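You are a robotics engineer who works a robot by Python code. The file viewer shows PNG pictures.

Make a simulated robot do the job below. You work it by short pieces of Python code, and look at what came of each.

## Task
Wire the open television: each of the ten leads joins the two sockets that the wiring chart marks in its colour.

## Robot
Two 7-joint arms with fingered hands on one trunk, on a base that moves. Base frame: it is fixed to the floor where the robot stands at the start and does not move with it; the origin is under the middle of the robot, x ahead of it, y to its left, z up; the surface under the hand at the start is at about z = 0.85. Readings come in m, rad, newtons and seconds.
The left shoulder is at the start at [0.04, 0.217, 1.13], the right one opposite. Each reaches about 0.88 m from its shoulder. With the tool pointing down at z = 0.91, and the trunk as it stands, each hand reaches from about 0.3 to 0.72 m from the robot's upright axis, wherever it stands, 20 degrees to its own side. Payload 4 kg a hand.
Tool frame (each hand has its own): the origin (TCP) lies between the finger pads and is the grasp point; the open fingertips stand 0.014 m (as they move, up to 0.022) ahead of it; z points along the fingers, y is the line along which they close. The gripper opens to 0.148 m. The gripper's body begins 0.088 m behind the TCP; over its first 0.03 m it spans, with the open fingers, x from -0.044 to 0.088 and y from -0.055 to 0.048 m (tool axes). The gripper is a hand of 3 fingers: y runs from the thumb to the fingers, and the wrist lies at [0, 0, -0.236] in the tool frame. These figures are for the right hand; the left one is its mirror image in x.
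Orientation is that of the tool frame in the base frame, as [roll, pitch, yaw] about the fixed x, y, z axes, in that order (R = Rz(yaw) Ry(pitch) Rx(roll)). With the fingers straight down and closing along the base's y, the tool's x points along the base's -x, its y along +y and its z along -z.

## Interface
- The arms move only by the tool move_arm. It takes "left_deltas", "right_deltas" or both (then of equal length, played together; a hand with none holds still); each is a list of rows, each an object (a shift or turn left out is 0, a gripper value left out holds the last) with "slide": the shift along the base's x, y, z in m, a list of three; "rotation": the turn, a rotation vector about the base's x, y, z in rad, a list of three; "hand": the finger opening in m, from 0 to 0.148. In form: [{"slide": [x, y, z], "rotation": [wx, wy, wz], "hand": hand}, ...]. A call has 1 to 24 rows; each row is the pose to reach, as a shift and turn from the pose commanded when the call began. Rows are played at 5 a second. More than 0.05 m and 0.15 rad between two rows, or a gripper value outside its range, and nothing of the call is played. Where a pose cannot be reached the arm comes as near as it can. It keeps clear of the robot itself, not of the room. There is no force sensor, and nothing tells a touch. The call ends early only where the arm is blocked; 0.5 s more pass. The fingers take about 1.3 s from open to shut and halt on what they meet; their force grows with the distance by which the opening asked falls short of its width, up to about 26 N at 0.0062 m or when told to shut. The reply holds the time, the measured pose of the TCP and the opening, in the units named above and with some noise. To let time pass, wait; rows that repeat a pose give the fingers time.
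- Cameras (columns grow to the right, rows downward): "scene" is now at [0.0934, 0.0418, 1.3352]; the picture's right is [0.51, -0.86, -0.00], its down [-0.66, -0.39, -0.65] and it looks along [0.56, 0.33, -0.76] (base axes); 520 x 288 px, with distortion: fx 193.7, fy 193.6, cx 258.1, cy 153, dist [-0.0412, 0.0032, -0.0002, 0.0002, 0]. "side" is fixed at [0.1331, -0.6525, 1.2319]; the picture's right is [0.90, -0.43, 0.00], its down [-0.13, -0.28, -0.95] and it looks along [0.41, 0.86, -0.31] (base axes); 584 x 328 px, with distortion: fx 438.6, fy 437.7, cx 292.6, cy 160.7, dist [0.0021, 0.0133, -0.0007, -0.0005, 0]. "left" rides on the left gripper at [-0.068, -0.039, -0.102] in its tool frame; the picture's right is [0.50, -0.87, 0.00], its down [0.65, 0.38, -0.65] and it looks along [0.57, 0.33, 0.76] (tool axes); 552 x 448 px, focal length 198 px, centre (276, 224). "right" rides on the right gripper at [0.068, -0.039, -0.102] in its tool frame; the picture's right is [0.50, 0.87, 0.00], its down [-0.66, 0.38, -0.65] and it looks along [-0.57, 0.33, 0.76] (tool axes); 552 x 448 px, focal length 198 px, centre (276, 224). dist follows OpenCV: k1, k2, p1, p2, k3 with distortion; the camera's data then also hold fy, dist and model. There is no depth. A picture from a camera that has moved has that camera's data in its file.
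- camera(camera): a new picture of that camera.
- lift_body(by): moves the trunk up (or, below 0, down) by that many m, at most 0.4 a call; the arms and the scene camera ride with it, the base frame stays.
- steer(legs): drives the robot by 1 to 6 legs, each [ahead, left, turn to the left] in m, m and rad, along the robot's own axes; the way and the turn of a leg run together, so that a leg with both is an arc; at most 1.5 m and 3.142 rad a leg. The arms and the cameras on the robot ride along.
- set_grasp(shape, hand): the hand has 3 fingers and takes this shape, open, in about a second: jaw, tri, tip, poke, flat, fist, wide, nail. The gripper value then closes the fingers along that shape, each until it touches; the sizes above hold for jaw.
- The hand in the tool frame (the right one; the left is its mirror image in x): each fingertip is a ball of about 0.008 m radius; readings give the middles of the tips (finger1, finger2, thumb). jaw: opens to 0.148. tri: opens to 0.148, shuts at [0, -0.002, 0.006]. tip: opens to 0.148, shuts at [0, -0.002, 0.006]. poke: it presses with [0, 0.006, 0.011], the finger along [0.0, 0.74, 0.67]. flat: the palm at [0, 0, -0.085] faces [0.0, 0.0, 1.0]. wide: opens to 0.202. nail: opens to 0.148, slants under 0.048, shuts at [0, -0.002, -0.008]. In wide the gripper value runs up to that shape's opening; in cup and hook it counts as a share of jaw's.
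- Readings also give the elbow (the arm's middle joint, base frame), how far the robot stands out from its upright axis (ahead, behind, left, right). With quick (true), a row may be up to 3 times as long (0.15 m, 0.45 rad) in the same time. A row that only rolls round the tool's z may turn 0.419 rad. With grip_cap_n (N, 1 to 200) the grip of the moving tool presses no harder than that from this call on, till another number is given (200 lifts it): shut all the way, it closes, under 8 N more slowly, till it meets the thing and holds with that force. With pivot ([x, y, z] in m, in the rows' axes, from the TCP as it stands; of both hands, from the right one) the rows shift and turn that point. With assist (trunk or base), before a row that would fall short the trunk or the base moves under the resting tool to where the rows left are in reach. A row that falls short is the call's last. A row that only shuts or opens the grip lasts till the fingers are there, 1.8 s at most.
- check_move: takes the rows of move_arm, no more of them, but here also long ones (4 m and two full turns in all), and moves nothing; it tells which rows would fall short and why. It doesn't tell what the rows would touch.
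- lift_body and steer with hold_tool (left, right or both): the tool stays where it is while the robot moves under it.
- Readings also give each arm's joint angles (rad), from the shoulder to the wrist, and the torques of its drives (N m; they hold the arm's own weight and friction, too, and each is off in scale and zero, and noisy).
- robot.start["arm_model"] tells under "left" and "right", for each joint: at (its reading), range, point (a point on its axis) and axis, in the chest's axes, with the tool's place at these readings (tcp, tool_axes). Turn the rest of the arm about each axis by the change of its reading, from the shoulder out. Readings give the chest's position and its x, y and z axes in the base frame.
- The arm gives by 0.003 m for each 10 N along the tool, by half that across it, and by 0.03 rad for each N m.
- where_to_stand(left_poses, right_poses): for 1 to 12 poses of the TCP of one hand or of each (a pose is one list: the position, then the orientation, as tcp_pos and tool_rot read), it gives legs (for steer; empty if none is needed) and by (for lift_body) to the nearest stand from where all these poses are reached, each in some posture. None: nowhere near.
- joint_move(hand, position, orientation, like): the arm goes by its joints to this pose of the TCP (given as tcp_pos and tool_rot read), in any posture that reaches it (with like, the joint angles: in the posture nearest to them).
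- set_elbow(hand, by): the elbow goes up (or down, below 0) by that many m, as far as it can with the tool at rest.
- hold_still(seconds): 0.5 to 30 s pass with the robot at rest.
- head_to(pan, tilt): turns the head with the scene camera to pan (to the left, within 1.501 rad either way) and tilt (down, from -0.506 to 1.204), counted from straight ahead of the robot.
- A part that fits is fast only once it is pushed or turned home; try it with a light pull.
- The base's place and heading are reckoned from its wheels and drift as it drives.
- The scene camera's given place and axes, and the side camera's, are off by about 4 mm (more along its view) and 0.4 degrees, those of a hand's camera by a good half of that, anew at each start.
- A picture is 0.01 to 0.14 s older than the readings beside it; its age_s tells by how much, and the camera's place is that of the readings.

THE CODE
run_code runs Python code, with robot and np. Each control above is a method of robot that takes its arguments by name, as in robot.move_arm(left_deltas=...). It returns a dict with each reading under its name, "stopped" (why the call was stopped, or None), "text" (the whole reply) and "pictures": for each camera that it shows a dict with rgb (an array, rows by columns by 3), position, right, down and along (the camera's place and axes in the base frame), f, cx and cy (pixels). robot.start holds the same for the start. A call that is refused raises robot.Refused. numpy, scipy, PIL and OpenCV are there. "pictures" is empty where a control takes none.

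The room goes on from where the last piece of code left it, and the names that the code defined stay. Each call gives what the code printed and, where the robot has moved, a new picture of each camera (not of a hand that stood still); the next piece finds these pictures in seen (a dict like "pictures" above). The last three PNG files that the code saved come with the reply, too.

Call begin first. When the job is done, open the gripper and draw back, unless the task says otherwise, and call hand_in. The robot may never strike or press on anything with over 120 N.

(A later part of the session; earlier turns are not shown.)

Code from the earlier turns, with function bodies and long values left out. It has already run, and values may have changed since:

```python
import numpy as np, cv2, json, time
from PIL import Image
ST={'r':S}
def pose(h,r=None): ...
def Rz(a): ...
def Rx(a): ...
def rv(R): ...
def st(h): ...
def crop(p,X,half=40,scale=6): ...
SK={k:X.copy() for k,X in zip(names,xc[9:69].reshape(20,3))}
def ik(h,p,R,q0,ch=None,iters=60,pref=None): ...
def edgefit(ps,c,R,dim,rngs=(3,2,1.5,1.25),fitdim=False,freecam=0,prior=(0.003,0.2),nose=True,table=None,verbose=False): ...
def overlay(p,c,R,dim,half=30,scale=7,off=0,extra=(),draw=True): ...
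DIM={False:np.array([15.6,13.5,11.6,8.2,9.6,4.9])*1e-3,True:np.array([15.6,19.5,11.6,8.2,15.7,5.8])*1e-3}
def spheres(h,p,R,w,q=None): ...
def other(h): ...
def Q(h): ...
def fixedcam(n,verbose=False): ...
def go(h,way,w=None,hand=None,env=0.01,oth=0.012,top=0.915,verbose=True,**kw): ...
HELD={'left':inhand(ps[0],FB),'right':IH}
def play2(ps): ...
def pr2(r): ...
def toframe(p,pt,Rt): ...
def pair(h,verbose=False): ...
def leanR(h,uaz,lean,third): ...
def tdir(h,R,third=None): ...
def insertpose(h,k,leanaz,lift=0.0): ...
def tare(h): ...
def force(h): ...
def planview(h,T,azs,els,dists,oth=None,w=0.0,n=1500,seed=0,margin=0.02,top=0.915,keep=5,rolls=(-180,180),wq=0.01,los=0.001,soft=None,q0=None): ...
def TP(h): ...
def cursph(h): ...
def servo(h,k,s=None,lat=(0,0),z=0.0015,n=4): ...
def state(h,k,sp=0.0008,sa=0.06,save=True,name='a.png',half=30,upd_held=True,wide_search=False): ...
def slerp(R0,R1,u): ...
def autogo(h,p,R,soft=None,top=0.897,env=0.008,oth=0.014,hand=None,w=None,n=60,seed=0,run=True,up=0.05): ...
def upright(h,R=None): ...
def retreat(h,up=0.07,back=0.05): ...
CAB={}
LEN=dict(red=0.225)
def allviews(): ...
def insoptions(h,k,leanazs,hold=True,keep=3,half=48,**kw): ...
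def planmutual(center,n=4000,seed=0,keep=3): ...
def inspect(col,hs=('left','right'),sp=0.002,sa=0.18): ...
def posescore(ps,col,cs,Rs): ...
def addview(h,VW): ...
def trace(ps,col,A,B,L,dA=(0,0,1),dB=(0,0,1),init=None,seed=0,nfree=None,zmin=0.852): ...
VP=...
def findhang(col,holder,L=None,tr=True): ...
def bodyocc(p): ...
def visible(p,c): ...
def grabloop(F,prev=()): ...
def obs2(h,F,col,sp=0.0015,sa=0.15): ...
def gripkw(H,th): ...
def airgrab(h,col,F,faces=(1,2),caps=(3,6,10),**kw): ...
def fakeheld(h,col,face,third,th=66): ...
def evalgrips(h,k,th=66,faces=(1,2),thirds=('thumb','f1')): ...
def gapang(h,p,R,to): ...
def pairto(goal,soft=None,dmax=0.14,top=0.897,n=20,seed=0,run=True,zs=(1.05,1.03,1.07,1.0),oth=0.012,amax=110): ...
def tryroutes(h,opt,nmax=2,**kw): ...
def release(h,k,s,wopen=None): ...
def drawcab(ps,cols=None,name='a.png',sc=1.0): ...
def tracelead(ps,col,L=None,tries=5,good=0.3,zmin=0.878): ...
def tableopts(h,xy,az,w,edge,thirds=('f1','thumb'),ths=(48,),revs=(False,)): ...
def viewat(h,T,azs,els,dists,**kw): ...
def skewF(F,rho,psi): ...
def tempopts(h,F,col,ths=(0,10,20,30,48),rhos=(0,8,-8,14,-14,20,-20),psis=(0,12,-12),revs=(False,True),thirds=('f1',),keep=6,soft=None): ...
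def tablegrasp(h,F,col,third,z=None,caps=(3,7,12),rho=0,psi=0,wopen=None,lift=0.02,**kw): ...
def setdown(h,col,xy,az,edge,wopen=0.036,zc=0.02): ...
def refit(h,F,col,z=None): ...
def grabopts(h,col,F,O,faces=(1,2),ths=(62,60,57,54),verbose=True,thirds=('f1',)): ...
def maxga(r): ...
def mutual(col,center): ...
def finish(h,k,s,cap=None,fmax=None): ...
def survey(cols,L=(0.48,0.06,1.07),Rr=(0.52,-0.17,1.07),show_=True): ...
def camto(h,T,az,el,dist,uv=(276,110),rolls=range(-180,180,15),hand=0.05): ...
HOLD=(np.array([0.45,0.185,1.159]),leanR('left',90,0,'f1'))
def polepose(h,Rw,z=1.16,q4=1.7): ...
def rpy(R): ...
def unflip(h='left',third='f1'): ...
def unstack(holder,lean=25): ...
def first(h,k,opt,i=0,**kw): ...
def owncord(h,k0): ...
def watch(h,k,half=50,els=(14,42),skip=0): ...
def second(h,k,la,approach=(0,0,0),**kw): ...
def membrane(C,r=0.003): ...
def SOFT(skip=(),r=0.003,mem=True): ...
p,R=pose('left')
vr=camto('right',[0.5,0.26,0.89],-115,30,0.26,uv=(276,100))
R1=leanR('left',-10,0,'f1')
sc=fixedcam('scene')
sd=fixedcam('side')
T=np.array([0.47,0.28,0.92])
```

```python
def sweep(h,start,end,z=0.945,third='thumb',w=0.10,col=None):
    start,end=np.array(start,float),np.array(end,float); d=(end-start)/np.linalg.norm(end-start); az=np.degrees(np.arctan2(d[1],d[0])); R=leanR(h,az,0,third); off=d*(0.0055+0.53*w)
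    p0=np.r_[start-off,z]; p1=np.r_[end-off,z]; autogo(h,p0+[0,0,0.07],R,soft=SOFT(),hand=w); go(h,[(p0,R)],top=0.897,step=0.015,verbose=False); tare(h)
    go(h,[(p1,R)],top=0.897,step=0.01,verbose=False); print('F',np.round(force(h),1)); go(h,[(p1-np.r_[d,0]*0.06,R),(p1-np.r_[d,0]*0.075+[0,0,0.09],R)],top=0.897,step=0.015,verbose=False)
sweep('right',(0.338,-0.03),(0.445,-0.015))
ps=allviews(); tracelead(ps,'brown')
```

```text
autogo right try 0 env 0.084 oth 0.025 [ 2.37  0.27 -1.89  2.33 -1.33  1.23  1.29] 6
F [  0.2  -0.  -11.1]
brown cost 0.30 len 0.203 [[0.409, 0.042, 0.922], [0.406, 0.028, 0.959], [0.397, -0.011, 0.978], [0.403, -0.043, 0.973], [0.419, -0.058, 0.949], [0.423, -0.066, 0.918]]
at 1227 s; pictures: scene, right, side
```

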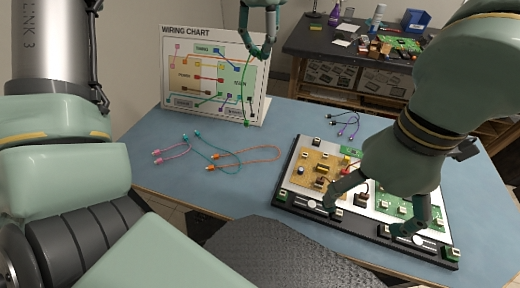

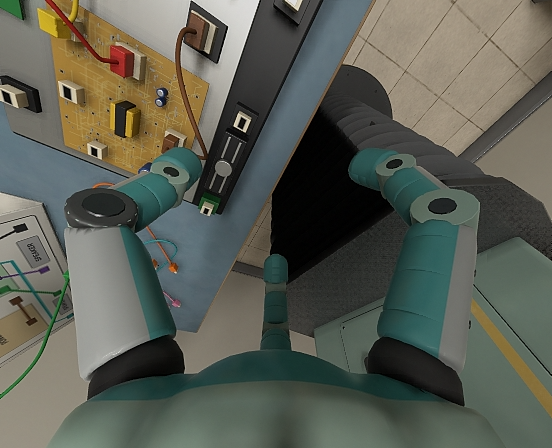

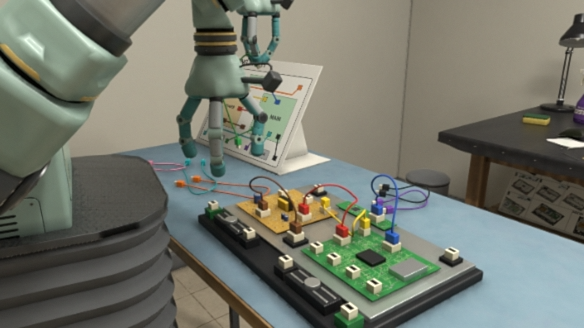

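```python
autogo('right',VP['right'][0]+[0.0,-0.01,0.02],VP['right'][1],soft=SOFT(),hand=0.05)
go('left',[(HOLD[0]+[0,0.015,0.01],HOLD[1])],step=0.012,rstep=0.08)
FB,ps=findhang('green','left'); tracelead(ps,'brown')
op=grabopts('right','green',FB,cursph('left'),ths=(60,57,54,51))
```

```text
autogo right try 0 env 0.110 oth 0.055 [ 2.04  0.41 -1.77  1.88 -1.3   1.1   0.43] 6
route left ok True env 0.180 oth 0.121 lim 0.43 [ 2.52  0.57 -2.14  1.62 -1.44  1.94 -0.33] 22
c [0.4388 0.15   0.9773] a [ 0.   -0.01 -1.  ] Y [ 0.368 -0.93   0.009] q [0.82 0.91] sd [0.4 0.5 0.6 1.2 0.7 0.9] s [107. 107. 107.]
vox 0.82 Z az -158 rel [-0.012 -0.049 -0.19 ]
cord cost 0.47 len 0.238 [[-0.0, 0.0, 8.0], [3.0, -6.0, 33.0], [10.0, -19.0, 63.0], [19.0, -32.0, 91.0], [22.0, -35.0, 123.0], [14.0, -19.0, 159.0], [7.0, 4.0, 186.0], [10.0, 24.0, 193.0]]
brown cost 0.37 len 0.213 [[0.409, 0.047, 0.919], [0.412, 0.066, 0.941], [0.419, 0.071, 0.954], [0.431, 0.062, 0.963], [0.436, 0.019, 0.954], [0.425, -0.056, 0.919]]
  opt face 1 -68 f1 cord in the way -0.005
  opt face 2 -158 f1 th 60 cord 0.008 oth 0.048 env 0.060 soft 0.057 lim 0.25
  opt face 2 22 f1 no ik
at 1237 s; pictures: scene, right, left, side, a.png
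```

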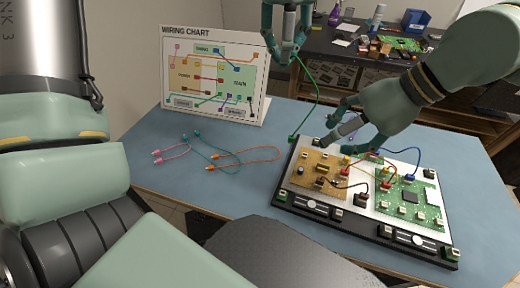

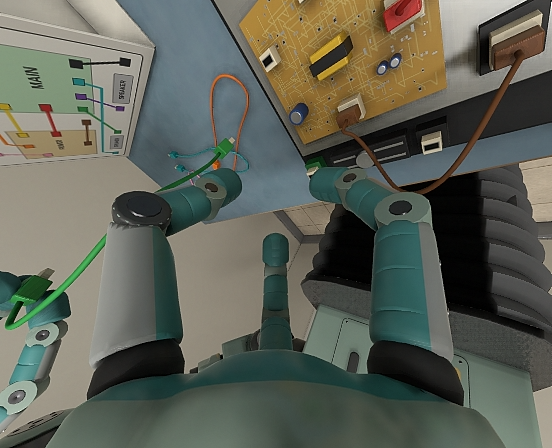

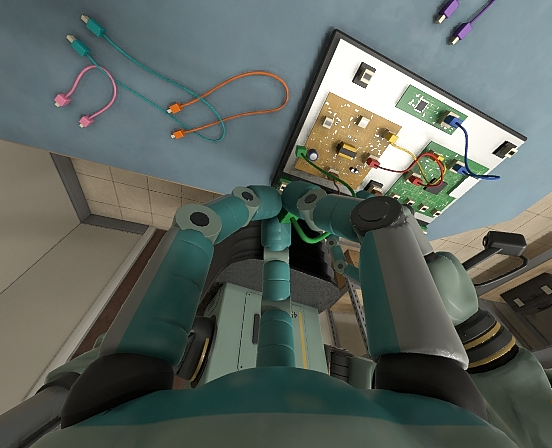

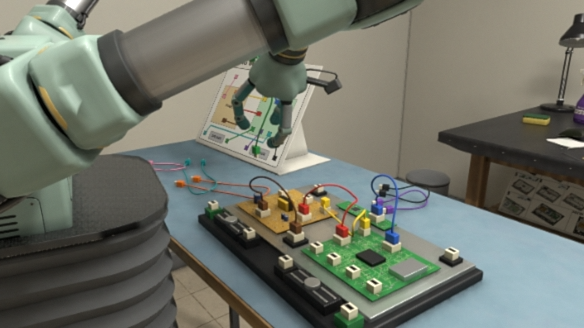

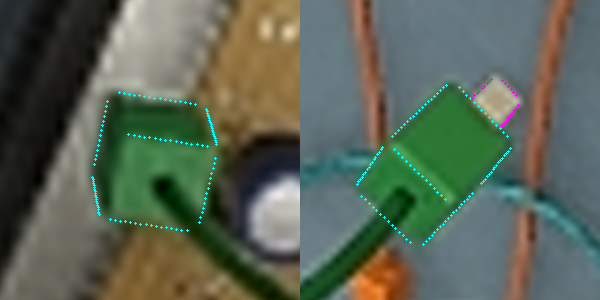

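```python
def spline(P,n=48):
    from scipy.interpolate import CubicSpline
    P=np.array(P,float); t=np.r_[0,np.cumsum(np.linalg.norm(np.diff(P,axis=0),axis=1))]; return CubicSpline(t,P)(np.linspace(0,t[-1],n))
init=np.array([[0.405,0.03,0.96],[0.395,-0.012,0.995],[0.41,-0.05,0.965]])
C,c,_=trace([ps[1],ps[2],ps[3]],'brown',SK['brownA']+[0,0,0.016],SK['brownB']+[0,0,0.016],0.22,(0,0,0.3),(0,0,0.3),init=init,zmin=0.91); print(c,np.round(C[4::8],3).tolist())
CAB['brown']=C if abs(C[24,1]+0.012)<0.025 else spline([SK['brownA']+[0,0,0.016],[0.406,0.028,0.959],[0.397,-0.011,0.985],[0.405,-0.045,0.972],SK['brownB']+[0,0,0.016]])
def gripkw(H,th): return dict(th=th,ac=-0.005 if th>=50 else -0.0055,uc=float(np.clip(-(np.tan(np.radians(th))*0.0098-H-0.0067),-0.0035,0.0005 if H>0.009 else 0.0015)))
F=airgrab('right','green',FB,faces=(1,),caps=(3,6,10),ths=(51,48,45,43))
```

```text
0.2886622899801759 [[0.414, 0.041, 0.923], [0.425, 0.025, 0.964], [0.396, -0.004, 0.99], [0.389, -0.033, 0.989], [0.413, -0.053, 0.96], [0.423, -0.065, 0.919]]
  opt face 1 -68 f1 cord in the way -0.003
Traceback (most recent call last):
  File "code183", line 9, in <module>
    F=airgrab('right','green',FB,faces=(1,),caps=(3,6,10),ths=(51,48,45,43))
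  File "code90", line 67, in airgrab
    if not opts: raise RuntimeError('no grab option')
                 ^^^^^^^^^^^^^^^^^^^^^^^^^^^^^^^^^^^^
RuntimeError: no grab option
at 1237 s; pictures: none, as the robot has not moved
```

```python
def turnopts(h,col,F,faces=(1,),spots=((0.45,0.15),),psis=range(-140,141,20),ths=(60,55,51,48,45),leans=(0,),keep=5):
    o=other(h); p0,R0=pose(o); q=Q(o); out=[]
    for sp in spots:
      spot=np.r_[sp,F['c'][2]]
      for psi in psis:
        Rr=Rz(psi); p=spot+Rr@(p0-F['c']); R=Rr@R0; qq=q.copy(); qq[6]=np.clip(qq[6]+np.radians(psi),-2.9,2.9); qo,e=ik(o,p,R,qq,iters=40)
        if e>1e-3 or abs(qo[6])>2.85: continue
        O=spheres(o,p,R,TP(o),qo); F2=dict(c=spot,R=Rr@F['R'],cab=spot+(F['cab']-F['c'])@Rr.T)
        for th in ths:
            op=grabopts(h,col,F2,O,faces,ths=(th,),verbose=False)
            if op: b=max(op,key=lambda x:x[0]); out.append((b[0]-0.001*abs(psi),psi,p,R,b,th)); break
    out.sort(key=lambda x:-x[0])
    for x in out[:keep]: print(round(x[0],2),'psi',x[1],np.round(x[2],3),'face',x[4][7],round(x[4][1]),'th',x[5],'cord %.3f'%x[4][8])
    return out
TOP=turnopts('right','green',FB,spots=((0.45,0.15),(0.40,0.12),(0.5,0.15)))
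```

```text
4.72 psi 120 [0.452 0.136 1.168] face 1 -128 th 55 cord 0.018
4.72 psi 120 [0.402 0.136 1.168] face 1 -128 th 55 cord 0.018
4.71 psi 140 [0.459 0.12  1.168] face 1 -108 th 55 cord 0.018
4.7 psi 140 [0.409 0.12  1.168] face 1 -108 th 55 cord 0.018
4.7 psi 100 [0.45  0.153 1.168] face 1 -148 th 55 cord 0.018
at 1237 s; pictures: none, as the robot has not moved
```

```python
x=TOP[0]; go('left',[(x[2],x[3])],step=0.012,rstep=0.07); st('left')
autogo('right',VP['right'][0]+[0.03,-0.01,0.02],VP['right'][1],soft=SOFT(),hand=0.05)
FB,ps=findhang('green','left')
op=grabopts('right','green',FB,cursph('left'),ths=(55,51,48,45))
```

```text
route left ok True env 0.241 oth 0.058 lim 0.36 [ 2.55  0.39 -2.21  1.59 -1.25  1.79  1.86] 30
left tcp [0.4515 0.1341 1.1682] z [-0.003  -0.0006 -1.    ] y [-0.003  -1.      0.0006] w 0.0103 q [2.536, 0.398, -2.171, 1.574, -1.281, 1.824, 1.862] err [-0.0771 -1.9595  0.6   ]
autogo right try 0 env 0.112 oth 0.057 [ 2.02  0.39 -1.78  1.76 -1.27  1.15  0.31] 2
c [0.5027 0.1519 0.9762] a [ 0.035 -0.045 -0.998] Y [ 0.339 -0.939  0.054] q [0.89 0.87] sd [0.4 0.5 0.6 1.  0.6 0.8] s [126. 127. 127.]
vox 0.81 Z az -160 rel [ 0.052  0.018 -0.192]
cord cost 0.30 len 0.236 [[-0.0, 0.0, 8.0], [3.0, 5.0, 30.0], [11.0, 16.0, 58.0], [15.0, 30.0, 89.0], [15.0, 34.0, 123.0], [7.0, 20.0, 157.0], [-8.0, 2.0, 182.0], [-28.0, -7.0, 193.0]]
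  opt face 1 -70 f1 th 55 cord 0.011 oth 0.032 env 0.058 soft 0.096 lim 0.47
  opt face 2 -160 f1 th 55 cord 0.015 oth 0.001 env 0.055 soft 0.057 lim 0.22
  opt face 2 20 f1 no ik
at 1247 s; pictures: scene, right, left, side, a.png
```

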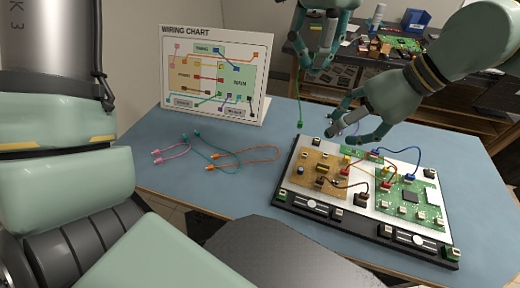

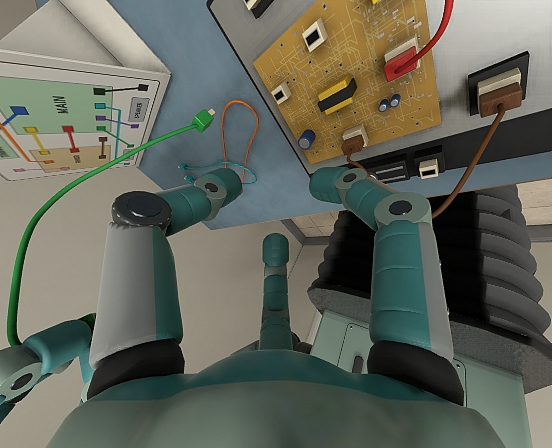

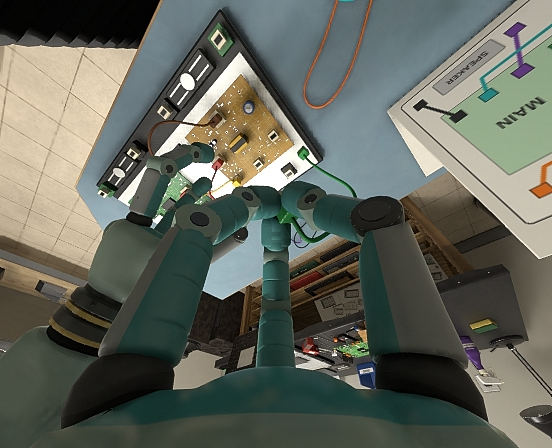

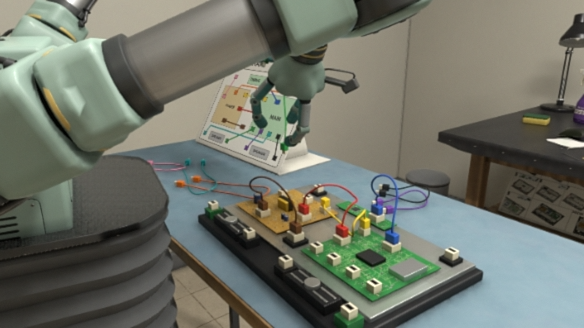

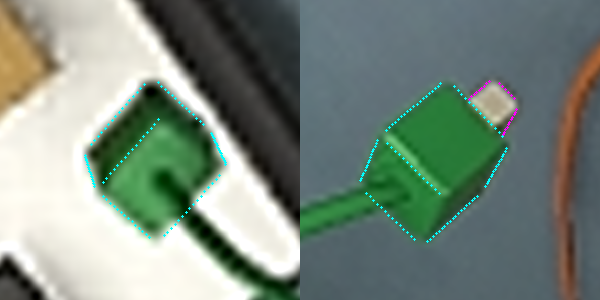

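```python
F=airgrab('right','green',FB,faces=(1,),caps=(3,6,10),ths=(56,53))
```

```text
opt face 1 -70 f1 th 56 cord 0.011 oth 0.028 env 0.058 soft 0.097 lim 0.46
chosen face 1 -70 f1 {'th': 56, 'ac': -0.005, 'uc': -0.0008290974914248548}
autogo right try 0 env 0.072 oth 0.052 [ 1.83  0.17 -1.79  1.26 -1.23  1.36 -0.33] 4
   pre 3 [0.77 0.64 0.52] [-0.6  1.7 -0.1]
   views 2 3 q [0.66 0.64 0.78 0.63 0.48] lat 0.2 rot 5 1view depth 3.6 moved [-0.2  0.2 -0.1] err [-4.1  8.4 -3.8] [-0.7 -0.   0.8]
   views 3 3 q [0.7  0.67 0.54 0.71 0.65 0.57] lat 0.2 rot 4 1view depth 3.1 moved [ 0.2 -0.1  0.1] err [-0.4  0.4  1.5] [-1.6 -2.   0.5]
   views 3 3 q [0.68 0.67 0.5  0.7  0.65 0.53] lat 0.3 rot 4 1view depth 3.6 moved [ 0. -0. -0.] err [ 0.6 -0.8 -0.3] [ 0.4 -0.  -0.4]
   cap 3 w 0.0068 r [ 6.9 10.8 11.3] z [3.9 4.9 5.6]
   cap 6 w 0.0062 r [ 6.9 11.  11. ] z [3.9 5.9 5.1]
   cap 10 w 0.0054 r [ 6.4 10.7  9.3] z [3.7 6.8 5.2]
c [0.5003 0.1545 0.971 ] a [-0.766 -0.277 -0.58 ] Y [ 0.292 -0.954  0.07 ] q [1.] sd [0.9 1.  0.8 4.6 4.  4.5] s [ 1. -6.]
   w 0.0057 tips [[-4.0, 11.8, 0.8], [2.6, 2.8, 10.8], [-12.7, 1.4, 1.4]] r [ 6.4 10.7  9.3] theta 32
at 1261 s; pictures: scene, right, side, a.png
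```

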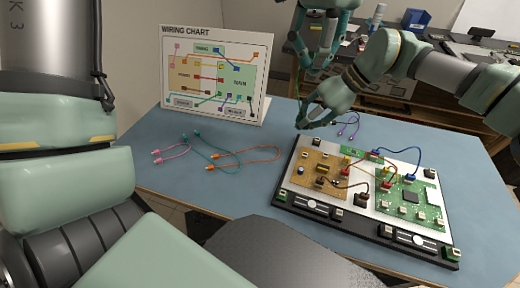

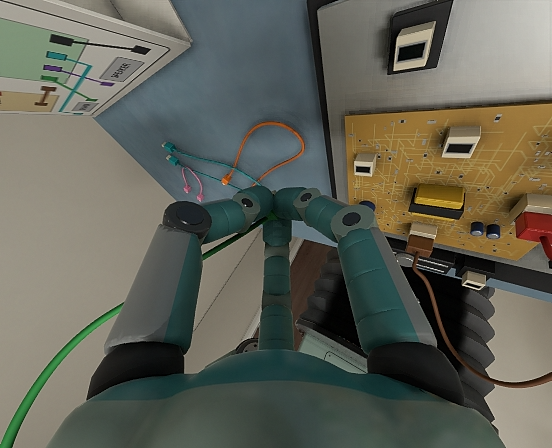

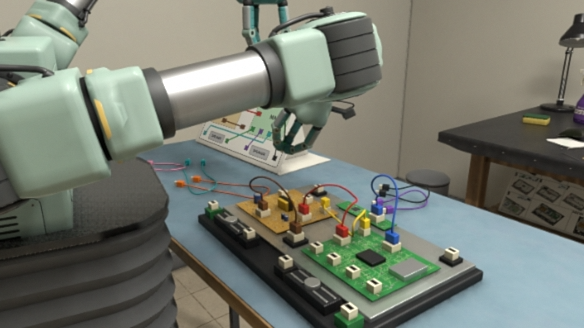

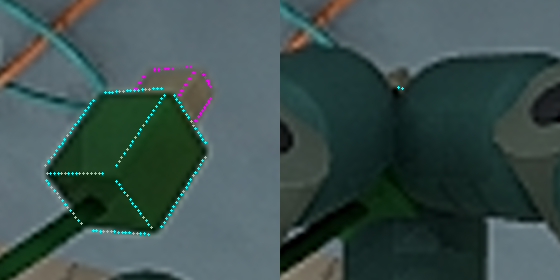

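```python
HELD['right']=fakeheld('right','green',1,'f1',75)[0]; HELD['right']=(HELD['right'][0]+[0,0,0.001],HELD['right'][1])
pg,Rg=pose('right'); p,R=pose('left')
go('left',[(np.array([pg[0]-0.02,pg[1]+0.05,1.15]),leanR('left',105,0,'f1'))],step=0.012,rstep=0.08,oth=0.008); print(ST['r']['right_width'],ST['r']['left_width'])
unstack('left')
def mutual(col,center,sp=0.0012,sa=0.1):
    M=planmutual(np.array(center),keep=8); M=[m for m in M if maxga(m[3])<100 and m[3]['dist']<max(0.135,np.linalg.norm(pose('left')[0]-pose('right')[0])+0.003)]
    pr2(M[0][3]); play2(M[0][3]['ps']); print(ST['r']['left_width'],ST['r']['right_width']); inspect(col,sp=sp,sa=sa)
mutual('green',[0.46,0.17,1.01],sp=0.002,sa=0.18)
```

```text
route left ok True env 0.210 oth 0.046 lim 0.42 [ 2.44  0.52 -2.15  1.52 -1.46  1.91 -0.1 ] 23
0.0055 0.0103
route left ok True env 0.108 oth 0.065 lim 0.53 [ 2.15  1.   -2.03  1.8  -1.4   1.42 -0.05] 11
93 mutual candidates
route2 True None {'left': np.float64(0.08), 'right': np.float64(0.067)} oth 0.033 dist 0.107 {'left': [1.94, 0.63, -2.06, 1.24, -1.26, 2.11, -1.55], 'right': [2.28, -0.06, -2.05, 1.87, -1.71, 0.87, 2.07]}
0.0102 0.0054
left q [0.74 0.71] [126, 42] [55. 55. 56.] tips [[2.6, 13.1, 0.8], [-4.2, 2.8, -11.2], [-2.2, 2.6, 10.9]] theta 61 moved [ 1.   0.2 -1.3] [ -3.    0.1 -11.7]
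right q [0.53 0.61] [118, 23] [71. 71. 72.] tips [[-3.2, 10.2, -5.7], [-3.6, 5.0, 7.7], [-2.6, -2.0, -8.8]] theta 79 moved [-0.5  0.  -0.4] [ 24.    6.5 -10.1]
at 1272 s; pictures: scene, right, left, side, a.png
```

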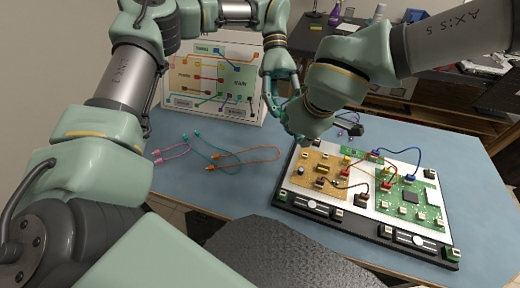

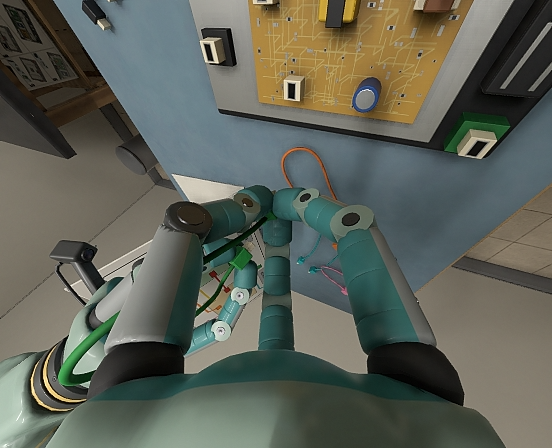

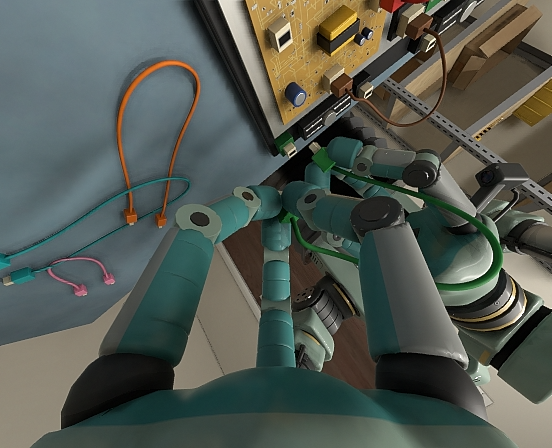

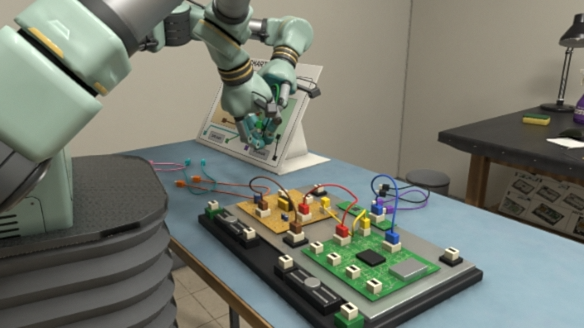

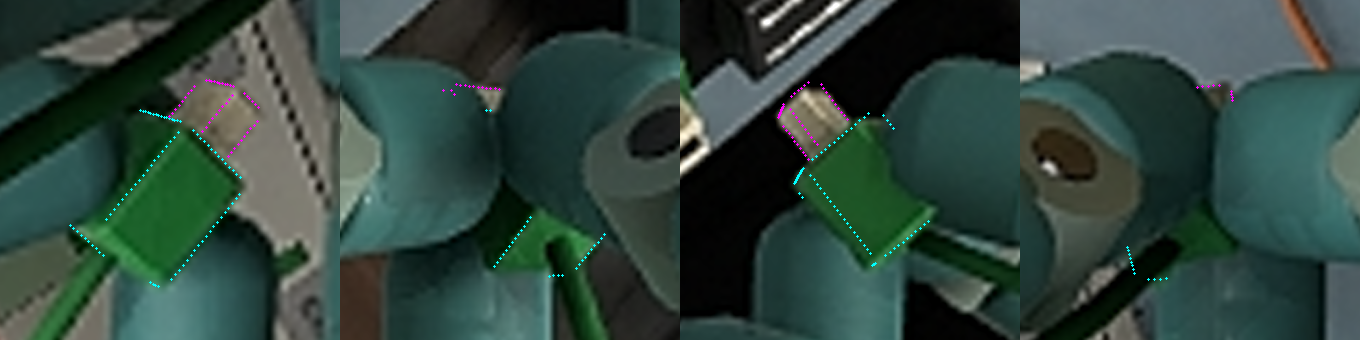

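```python
v,o,pt,Rt=pair('right'); VW=[toframe(o,pt,Rt),toframe(v,pt,Rt)]; c0,R0=HELD['right']; ims=[]; print(np.round(TP('right')*1000,1))
for roll in (-45,-24,-10,10):
    F=edgefit(VW,c0,R0@Rx(roll),DIM[False],rngs=(3,2,1.5,1.25),freecam=0.0003); sc=posescore(VW,'green',F['c'][None],F['R'][None]) if False else None
    print(roll,np.round(F['q'],2),F['n'],np.round(np.degrees(rv(R0.T@F['R'])),1),np.round((TP('right')-F['c'])@F['R']*1000,1).tolist())
    ims.append(overlay(VW[0],F['c'],F['R'],F['dim'],22,7,F['offs'][0]))
ims.append(crop(VW[0],c0,22,7)); Image.fromarray(np.hstack(ims)).save('a.png')
```

```text
[[ 5.   2.4  4.6]
 [-8.7  6.3  6.8]
 [ 0.2 -9.3  5.2]]
-45 [0.5  0.32] [127, 31] [-25.9  -3.3   3. ] [[-2.2, 14.9, 1.2], [-2.4, 4.3, 11.1], [-2.6, 5.2, -6.9]]
-24 [0.79 0.47] [121, 38] [-26.4  -2.9   7.5] [[-1.1, 12.7, 0.6], [-2.0, 2.2, 10.4], [-2.2, 3.1, -7.6]]
-10 [0.55 0.64] [119, 22] [ 0.3  0.7 -0.3] [[-3.2, 10.8, -6.0], [-3.7, 5.7, 7.4], [-2.5, -1.4, -9.1]]
10 [0.55 0.64] [119, 22] [ 0.7 -0.  -1.9] [[-3.6, 10.3, -5.9], [-3.9, 5.2, 7.6], [-2.6, -2.0, -8.9]]
at 1273 s; pictures: scene, side, a.png
```

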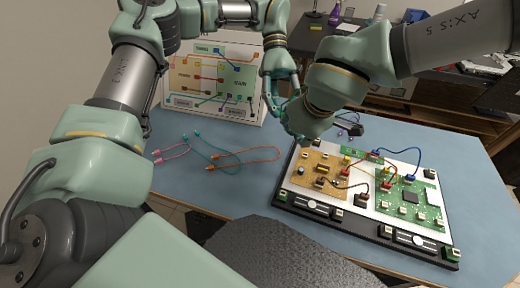

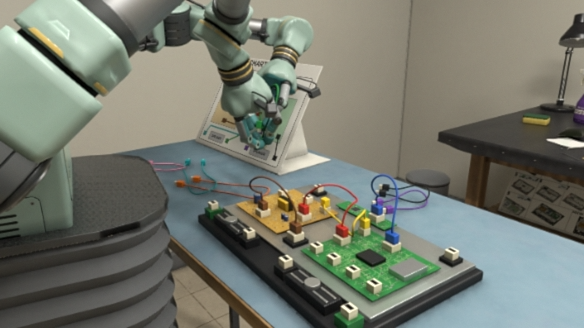

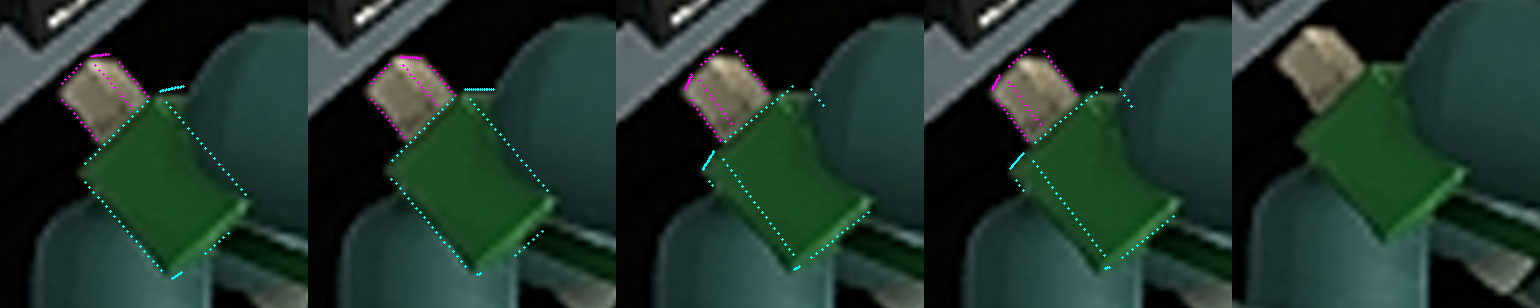

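```python
F=edgefit(VW,c0,R0@Rx(-24),DIM[False],rngs=(3,2,1.5,1.25),freecam=0.0003); HELD['right']=(F['c'],F['R']); print(np.degrees(np.arcsin(F['R'][2,0]))); LEN['green']=0.24
IO=insoptions('left','greenB',[99],els=(15,38),keep=3,half=55,dmax=0.135)
IO2=insoptions('right','greenA',[-81],els=(15,40),keep=3,half=55,dmax=0.135)
```

```text
76.07731609205479
lean 99 env 0.0047 lim 0.19 soft -0.003 [ 1.99  0.42 -2.13  2.32 -1.96  0.65  1.4 ]
     0.156 [ 0.3033 -0.1298  0.9301] [ 2.12  0.94 -2.37  2.32 -1.    0.79 -0.67] {'camaz': -72, 'el': 32, 'dist': 0.186, 'az': -117, 'uaz': -68, 'lean': 42, 'roll': -16, 'uv': [197.0, 54.0], 'pen': 0.0}
     0.16 [ 0.3051 -0.1137  0.9278] [ 1.72  1.09 -1.9   2.34 -1.26  0.9  -0.4 ] {'camaz': -73, 'el': 29, 'dist': 0.18, 'az': -120, 'uaz': -74, 'lean': 47, 'roll': -16, 'uv': [217.0, 76.0], 'pen': 0.0}
     0.16 [ 0.3054 -0.1449  0.9354] [ 2.28  0.83 -2.46  2.36 -1.13  0.8  -0.46] {'camaz': -73, 'el': 37, 'dist': 0.197, 'az': -113, 'uaz': -66, 'lean': 30, 'roll': -14, 'uv': [160.0, 58.0], 'pen': 0.0}
lean -81 env 0.0081 lim 0.33 soft 0.013 [ 2.06  0.58 -2.23  1.96 -1.38  1.09  0.12]
     0.159 [ 0.3191 -0.0951  0.9283] [ 2.11  0.01 -2.    2.39 -2.36  0.99  2.07] {'camaz': 126, 'el': 39, 'dist': 0.184, 'az': 169, 'uaz': 124, 'lean': 28, 'roll': 22, 'uv': [380.0, 63.0], 'pen': 0.0}
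     0.163 [ 0.3105 -0.0965  0.9411] [ 1.73  0.12 -1.63  2.41 -2.44  1.53  1.7 ] {'camaz': 128, 'el': 39, 'dist': 0.196, 'az': 170, 'uaz': 121, 'lean': 29, 'roll': 15, 'uv': [381.0, 51.0], 'pen': 0.0}
     0.163 [ 0.3346 -0.1374  0.93  ] [ 1.93 -0.14 -1.87  2.34 -2.68  1.54  2.41] {'camaz': 143, 'el': 33, 'dist': 0.179, 'az': 191, 'uaz': 142, 'lean': 38, 'roll': 12, 'uv': [352.0, 80.0], 'pen': 0.0}
at 1273 s; pictures: none, as the robot has not moved
```

```python
def first(h,k,opt,i=0,sa=0.05,**kw):
    pI,RI,V=opt; r,c=tryroutes(h,(pI,RI,V[i:]),**kw); play2(r['ps']); print(c[4],'w',ST['r']['left_width'],ST['r']['right_width']); tare(h)
    s=state(h,k,sp=0.0012,sa=sa,wide_search=True,save=False); return servo(h,k,s)
s=first('right','greenA',IO2[-81],zs=(1.04,1.02,1.06,1.03))
```

```text
route2 True None {'left': np.float64(0.026), 'right': np.float64(0.013)} oth 0.031 dist 0.121 {'left': [2.15, -0.01, -2.03, 2.39, -2.37, 0.94, 2.13], 'right': [2.05, 0.6, -2.17, 1.95, -1.41, 1.17, 0.12]}
soft 0.026 gapang 69 n 28
{'camaz': 126, 'el': 39, 'dist': 0.184, 'az': 169, 'uaz': 124, 'lean': 28, 'roll': 22, 'uv': [380.0, 63.0], 'pen': 0.0} w 0.01 0.0054
tip [ 3.  -0.   6.9] tilt [-0.1  0.6] yaw 0.0 q [0.56 0.55] [124, 38] ref 2 5 slip [-0.  -0.6  0.4] [ 0.6 -0.   0.1] tz 29.3 F [ 0.4  0.6 -2.3]
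tip [-1.2 -0.2  2.2] tilt [0.  1.6] yaw -2.3 q [0.66 0.59] [122, 32] ref 1 6 slip [ 0.   0.1 -0.1] [ 1.   0.1 -2.3] tz 24.7 F [ 0.5  1.6 -1.8]
tip [1.  0.3 1.4] tilt [0.  1.3] yaw 1.0 q [0.69 0.59] [118, 32] ref 1 6 slip [ 0.2 -0.  -0.2] [ 0.8 -0.1  1.5] tz 24.3 F [-0.1  0.3 -0. ]
tip [-0.9 -0.3  1.9] tilt [0.5 0.1] yaw 0.2 q [0.63 0.55] [120, 31] ref 1 5 slip [-0.5  0.   0.1] [ 0.  -0.6 -0.3] tz 24.8 F [ 0.   1.  -2.1]
tip [0.2 0.3 1.2] tilt [0.  0.3] yaw -0.2 q [0.67 0.48] [118, 31] ref 1 5 slip [ 0.5 -0.1  0. ] [ 0.1  0.6 -0.4] tz 24.0 F [ 0.2  0.9 -1.8]
[[-1.3, 12.1, 0.4], [-3.8, 2.8, 10.0], [-2.0, 2.3, -7.6]]
at 1288 s; pictures: scene, right, left, side, b.png
```

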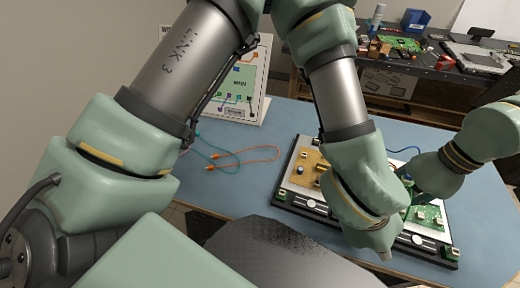

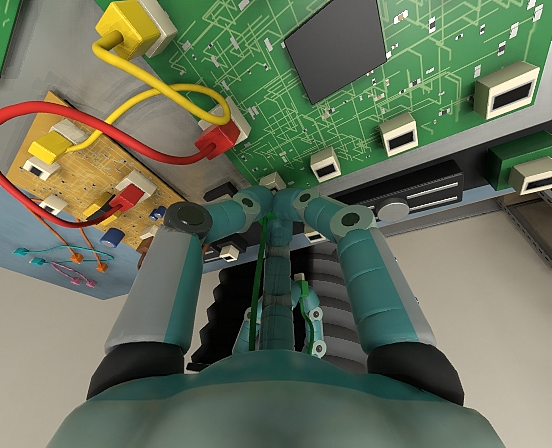

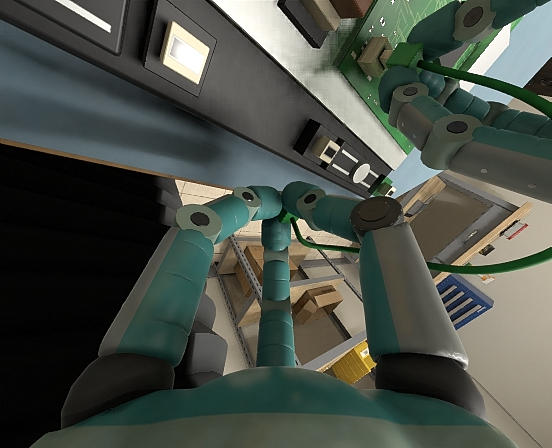

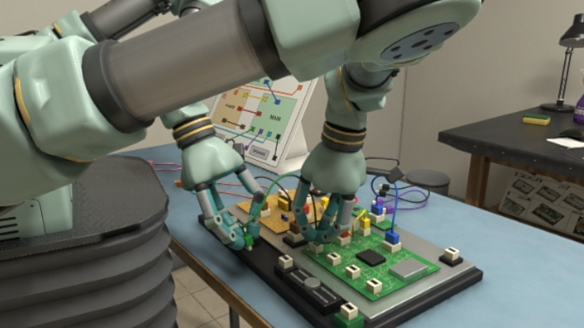

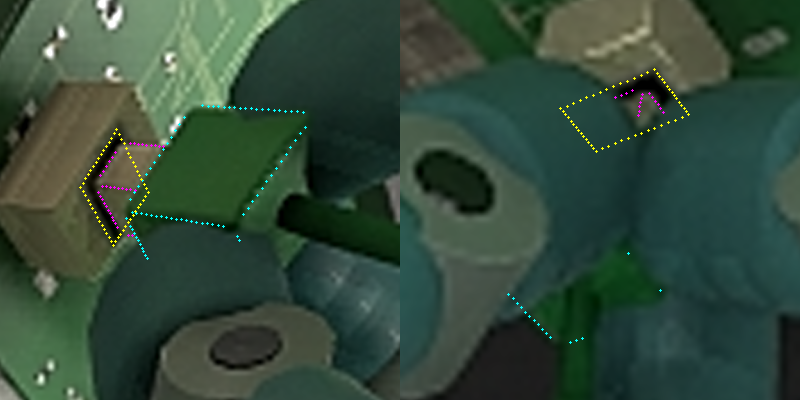

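```python
F=finish('right','greenA',s)
```

```text
tip [ 0.1 -0.2 -0.9] tilt [-0.7  1. ] yaw -2.3 q [0.61 0.45] [97, 20] ref 1 7 slip [-0.  -0.1  0.4] [ 0.5  0.9 -2.1] tz 21.5 F [0.6 1.1 3.2]
tip [ 0.1 -0.2 -2.1] tilt [-0.3 -2.4] yaw -1.7 q [0.75 0.48] [93, 25] ref 1 6 slip [-0.4  0.5  0.4] [-2.8 -0.6  0.7] tz 20.0 F [ 0.3 -0.1  6. ]
tip [ 0.2  0.2 -3.3] tilt [-0.   0.8] yaw -0.9 q [0.58 0.67] [112, 36] ref 2 7 slip [-0.3  0.5  0.9] [ 1.9 -0.1  0.9] tz 17.7 F [-0.2 -3.5  9.9]
tip [-0.5  0.4 -4.2] tilt [-1.6  1.6] yaw -1.8 q [0.64 0.4 ] [114, 40] ref 2 7 slip [-0.5  0.6  1.1] [ 0.5  1.7 -0.9] tz 15.7 F [ 0.9 -2.8 12.1]
tip [-1.6  2.2 -7.7] tilt [-3.6  3.8] yaw -1.1 q [0.65 0.63] [108, 38] ref 2 7 slip [-0.8  0.6 -0.5] [2.6 3.5 1.1] tz 12.8 F [-0.2 -4.8 12. ]
tip [-1.6  1.6 -7.6] tilt [-1.   0.1] yaw -0.7 q [0.6  0.71] [108, 41] ref 2 7 slip [ 0.  -0.4  0.6] [-1.2 -0.1  0.4] tz 12.8 F [-0.4 -4.8 21.1]
[[-0.4, 13.1, -0.2], [0.8, 7.8, 8.0], [0.5, 4.1, -8.9]]
unload F [ 2.9 -2.6]
greenA tip [-0.53  0.58 -7.62] tilt [ 0.7 -0.2] q [0.51 0.6 ] ref [1, 5]
  fine [[0.3, 0.2, -0.0]] [-0.2 -0.1 -0.2]
press (F,tz) [(4.0, 28.8), (11.4, 27.3), (15.7, 26.7), (23.6, 25.9)] [11.9 10.7 11.2]
greenA tip [-0.45  0.87 -8.48] tilt [-0.8  2.2] q [0.66 0.71] ref [1, 8]
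at 1311 s; pictures: scene, right, side, a.png
```

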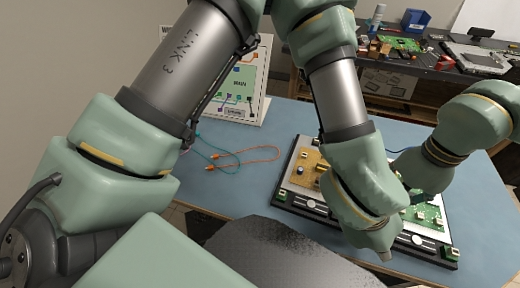

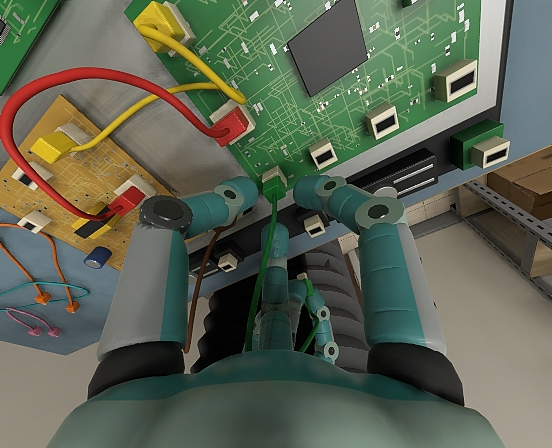

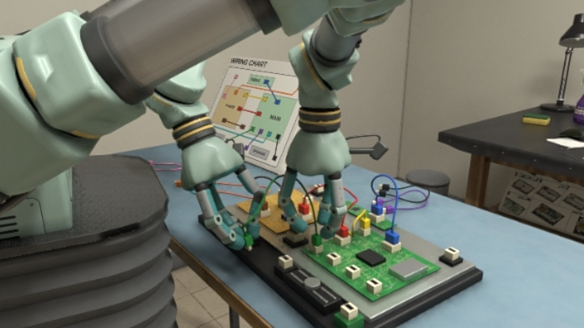

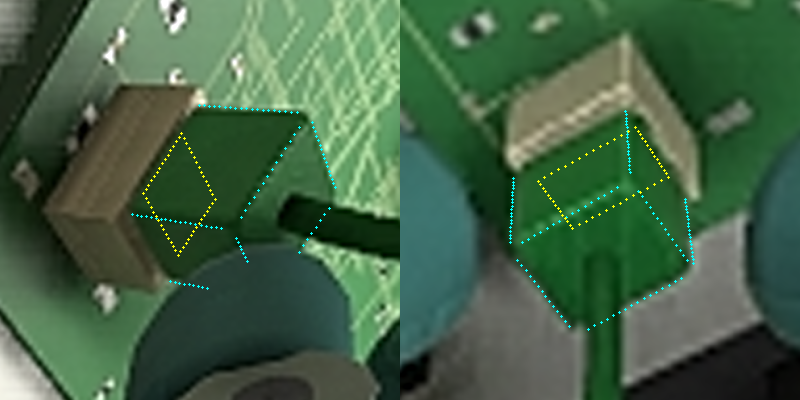

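```python
retreat('right',up=0.08,back=0.07)
def owncord(h,k0):
    ps=allviews(); col=k0[:-1]; pa,Ra=pose(h); c,Rp=HELD[h]; A=SK[k0]+[0,0,0.016]; B=pa+Ra@(c-Rp[:,0]*0.008); L=LEN[col]; n=max(3,int(L/0.07)); t=np.linspace(0,1,n+2)[1:-1]; span=np.linalg.norm(B-A); hg=max(0.02,np.sqrt(max(L*L-span*span,0))*0.42); e=np.cross(B-A,[0,0,1.])/span; best=None
    for i,a in enumerate(np.radians([0,60,-60,110,-110])):
        C,cs,X=trace(ps,col,A,B,L,(0,0,0.3),-0.3*Ra@Rp[:,0],init=A+(B-A)*t[:,None]+np.outer(np.sin(np.pi*t)**0.6,e*np.sin(a)+[0,0,np.cos(a)])*hg,zmin=0.885,seed=i)
        if best is None or cs<best[1]: best=(C,cs)
        if cs<0.3: break
    print('own cord %.2f'%best[1],np.round(best[0][4::8],3).tolist()); ST['own']=np.vstack([np.c_[best[0][:-4:2],np.full(22,0.004)]]+([membrane(best[0])] if L<0.3 else [])); ST['ownC']=best[0]; drawcab_(ps,best[0])
def drawcab_(ps,C,name='c.png'):
    CAB['_']=C
    try: drawcab([ps[0],ps[1]],['_'],name)
    finally: CAB.pop('_')
pI,RI,yd=insertpose('left','greenB',99); e=np.array([-0.025,-0.004,0])
go('left',[(pose('left')[0]+[0,0.01,0.02],pose('left')[1]),(pI+e+[0,0,0.03],RI),(pI+e+[0,0,0.02],RI),(pI+[0,0,0.014],RI)],top=0.896,env=0.003,step=0.01,rstep=0.08); print(ST['r']['left_width'])
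owncord('left','greenA')
```

```text
route left ok True env 0.010 oth 0.088 lim 0.19 [ 2.21  0.3  -2.35  2.32 -1.85  0.34  1.53] 15
0.0112
own cord 0.49 [[0.434, -0.118, 0.924], [0.431, -0.111, 0.973], [0.426, -0.085, 1.004], [0.404, -0.062, 1.004], [0.374, -0.047, 0.975], [0.358, -0.029, 0.935]]
at 1319 s; pictures: scene, right, left, side, c.png
```

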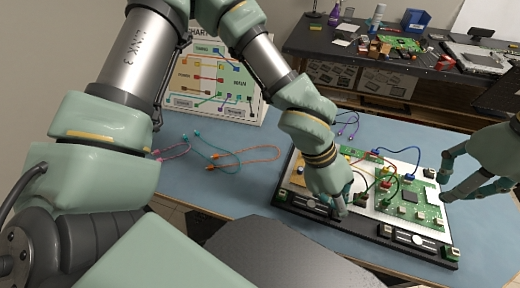

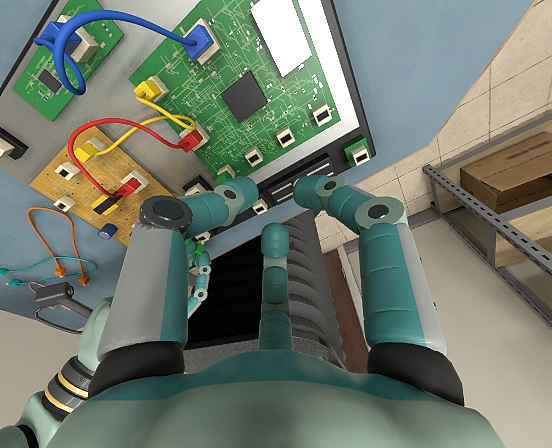

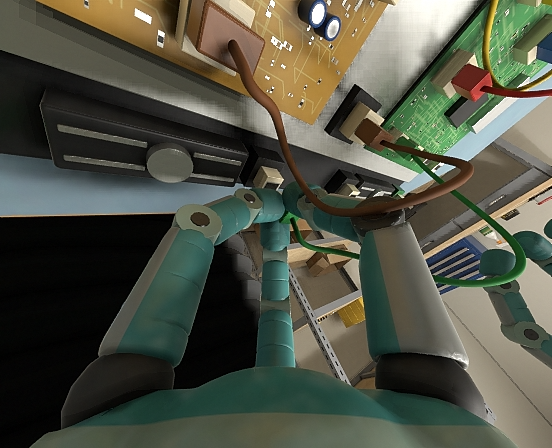

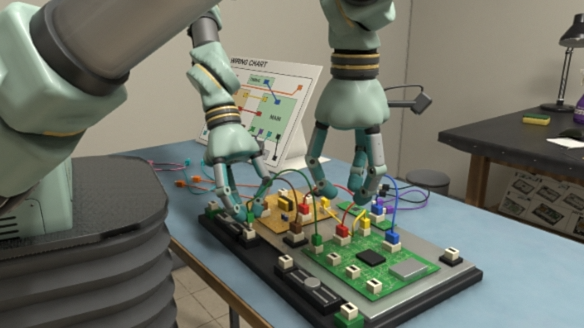

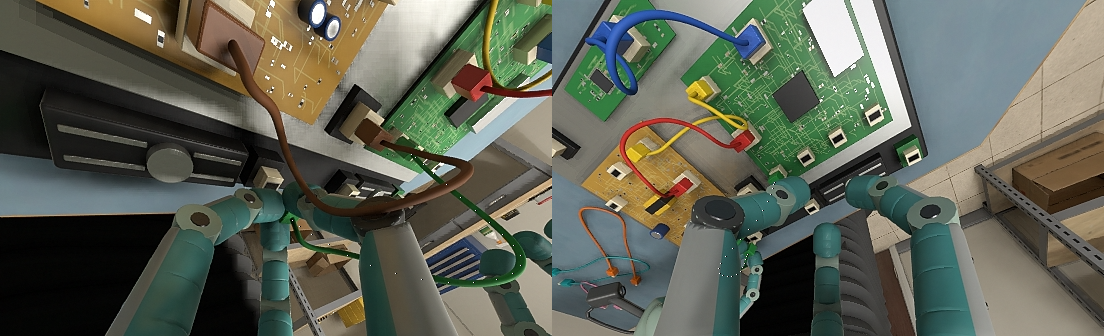

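```python
def watch(h,k,half=50,els=(14,42),skip=0,sa=0.05,azs=None):
    o=other(h); pI,RI=pose(h); gz=np.degrees(np.arctan2(*(-tdir(h,RI))[1::-1])); SI=[spheres(h,pI+[0,0,z],RI,TP(h),Q(h)) for z in (-0.005,-0.014,0.01)]; soft=np.vstack([SOFT(),ST['own']])
    SI.append(spheres(h,SK[k]+[0,0,0.03],upright(h),0.03))
    V=planview(o,SK[k]+[0,0,0.003],azs or (gz-half,gz+half),els,(0.125,0.22),oth=SI,w=TP(o),n=9000,top=0.897,soft=soft,keep=8)
    for c in V[skip:]:
        print('    ',round(c[0],3),c[1],np.round(c[4][:3],2),np.round(c[4][3]),round(c[4][4]),round(float(c[4][5]),3))
        try: autogo(o,c[1],c[2],soft=soft,n=30); break
        except RuntimeError as e:
            if 'no route' not in str(e): raise
    else: raise RuntimeError('no view')
    tare(h); s=state(h,k,sp=0.0012,sa=sa,wide_search=True,save=False); return servo(h,k,s)
s=watch('left','greenB')
```

```text
0.112 [ 0.2545 -0.0834  0.8904] [-106.91   34.58    0.15] [457.  56.] -7 0.0
autogo right try 0 env 0.009 oth 0.036 [ 1.19  1.14 -1.75  2.29 -0.82  0.72 -2.24] 17
tip [ 0.6 -1.1  7.3] tilt [-1.  -3.5] yaw -4.2 q [0.42 0.52] [153, 63] ref 1 0 slip [1.5 0.1 0.6] [-3.7  0.2 -4.7] tz 27.0 F [0.1 0.7 1. ]
Traceback (most recent call last):
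  File "code193", line 13, in <module>
    s=watch('left','greenB')
  File "code193", line 12, in watch
    tare(h); s=state(h,k,sp=0.0012,sa=sa,wide_search=True,save=False); return servo(h,k,s)
                                                                              ~~~~~^^^^^^^
  File "code62", line 27, in servo
    if s['F']['q'][0]<0.5: raise RuntimeError('poor fit')
                           ^^^^^^^^^^^^^^^^^^^^^^^^^^^^^^
RuntimeError: poor fit
at 1324 s; pictures: scene, right, side
```

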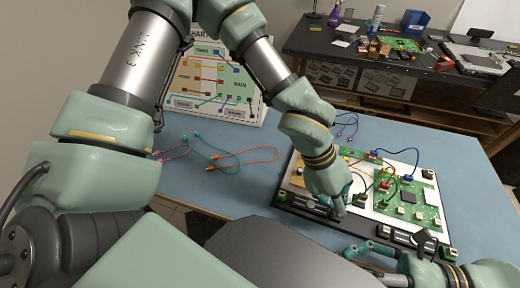

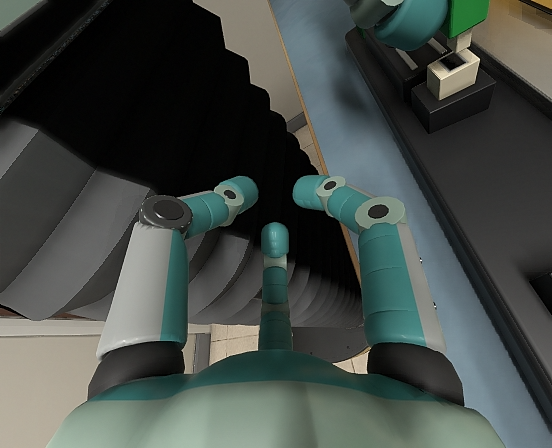

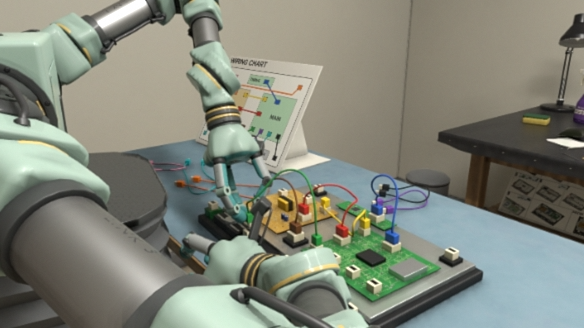

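```python
HELD['left']=(HELD['left'][0],HELD['left'][1]); p,R=pose('right'); go('right',[(p+[0.003,0,0.022],R)],top=0.897,env=0.005,step=0.012)
s=state('left','greenB',sp=0.0015,sa=0.08,wide_search=True)
```

```text
route right ok True env 0.018 oth 0.058 lim 0.21 [ 1.19  1.15 -1.69  2.3  -0.83  0.74 -2.19] 2
tip [ 0.8 -1.4  7.1] tilt [-0.1 -4.6] yaw -4.0 q [0.66 0.37] [143, 57] ref 1 0 slip [ 0.  -0.1 -0.2] [-0.9 -1.   0.3] tz 26.9 F [-0.3  0.6  0.7]
at 1325 s; pictures: scene, right, side, a.png
```

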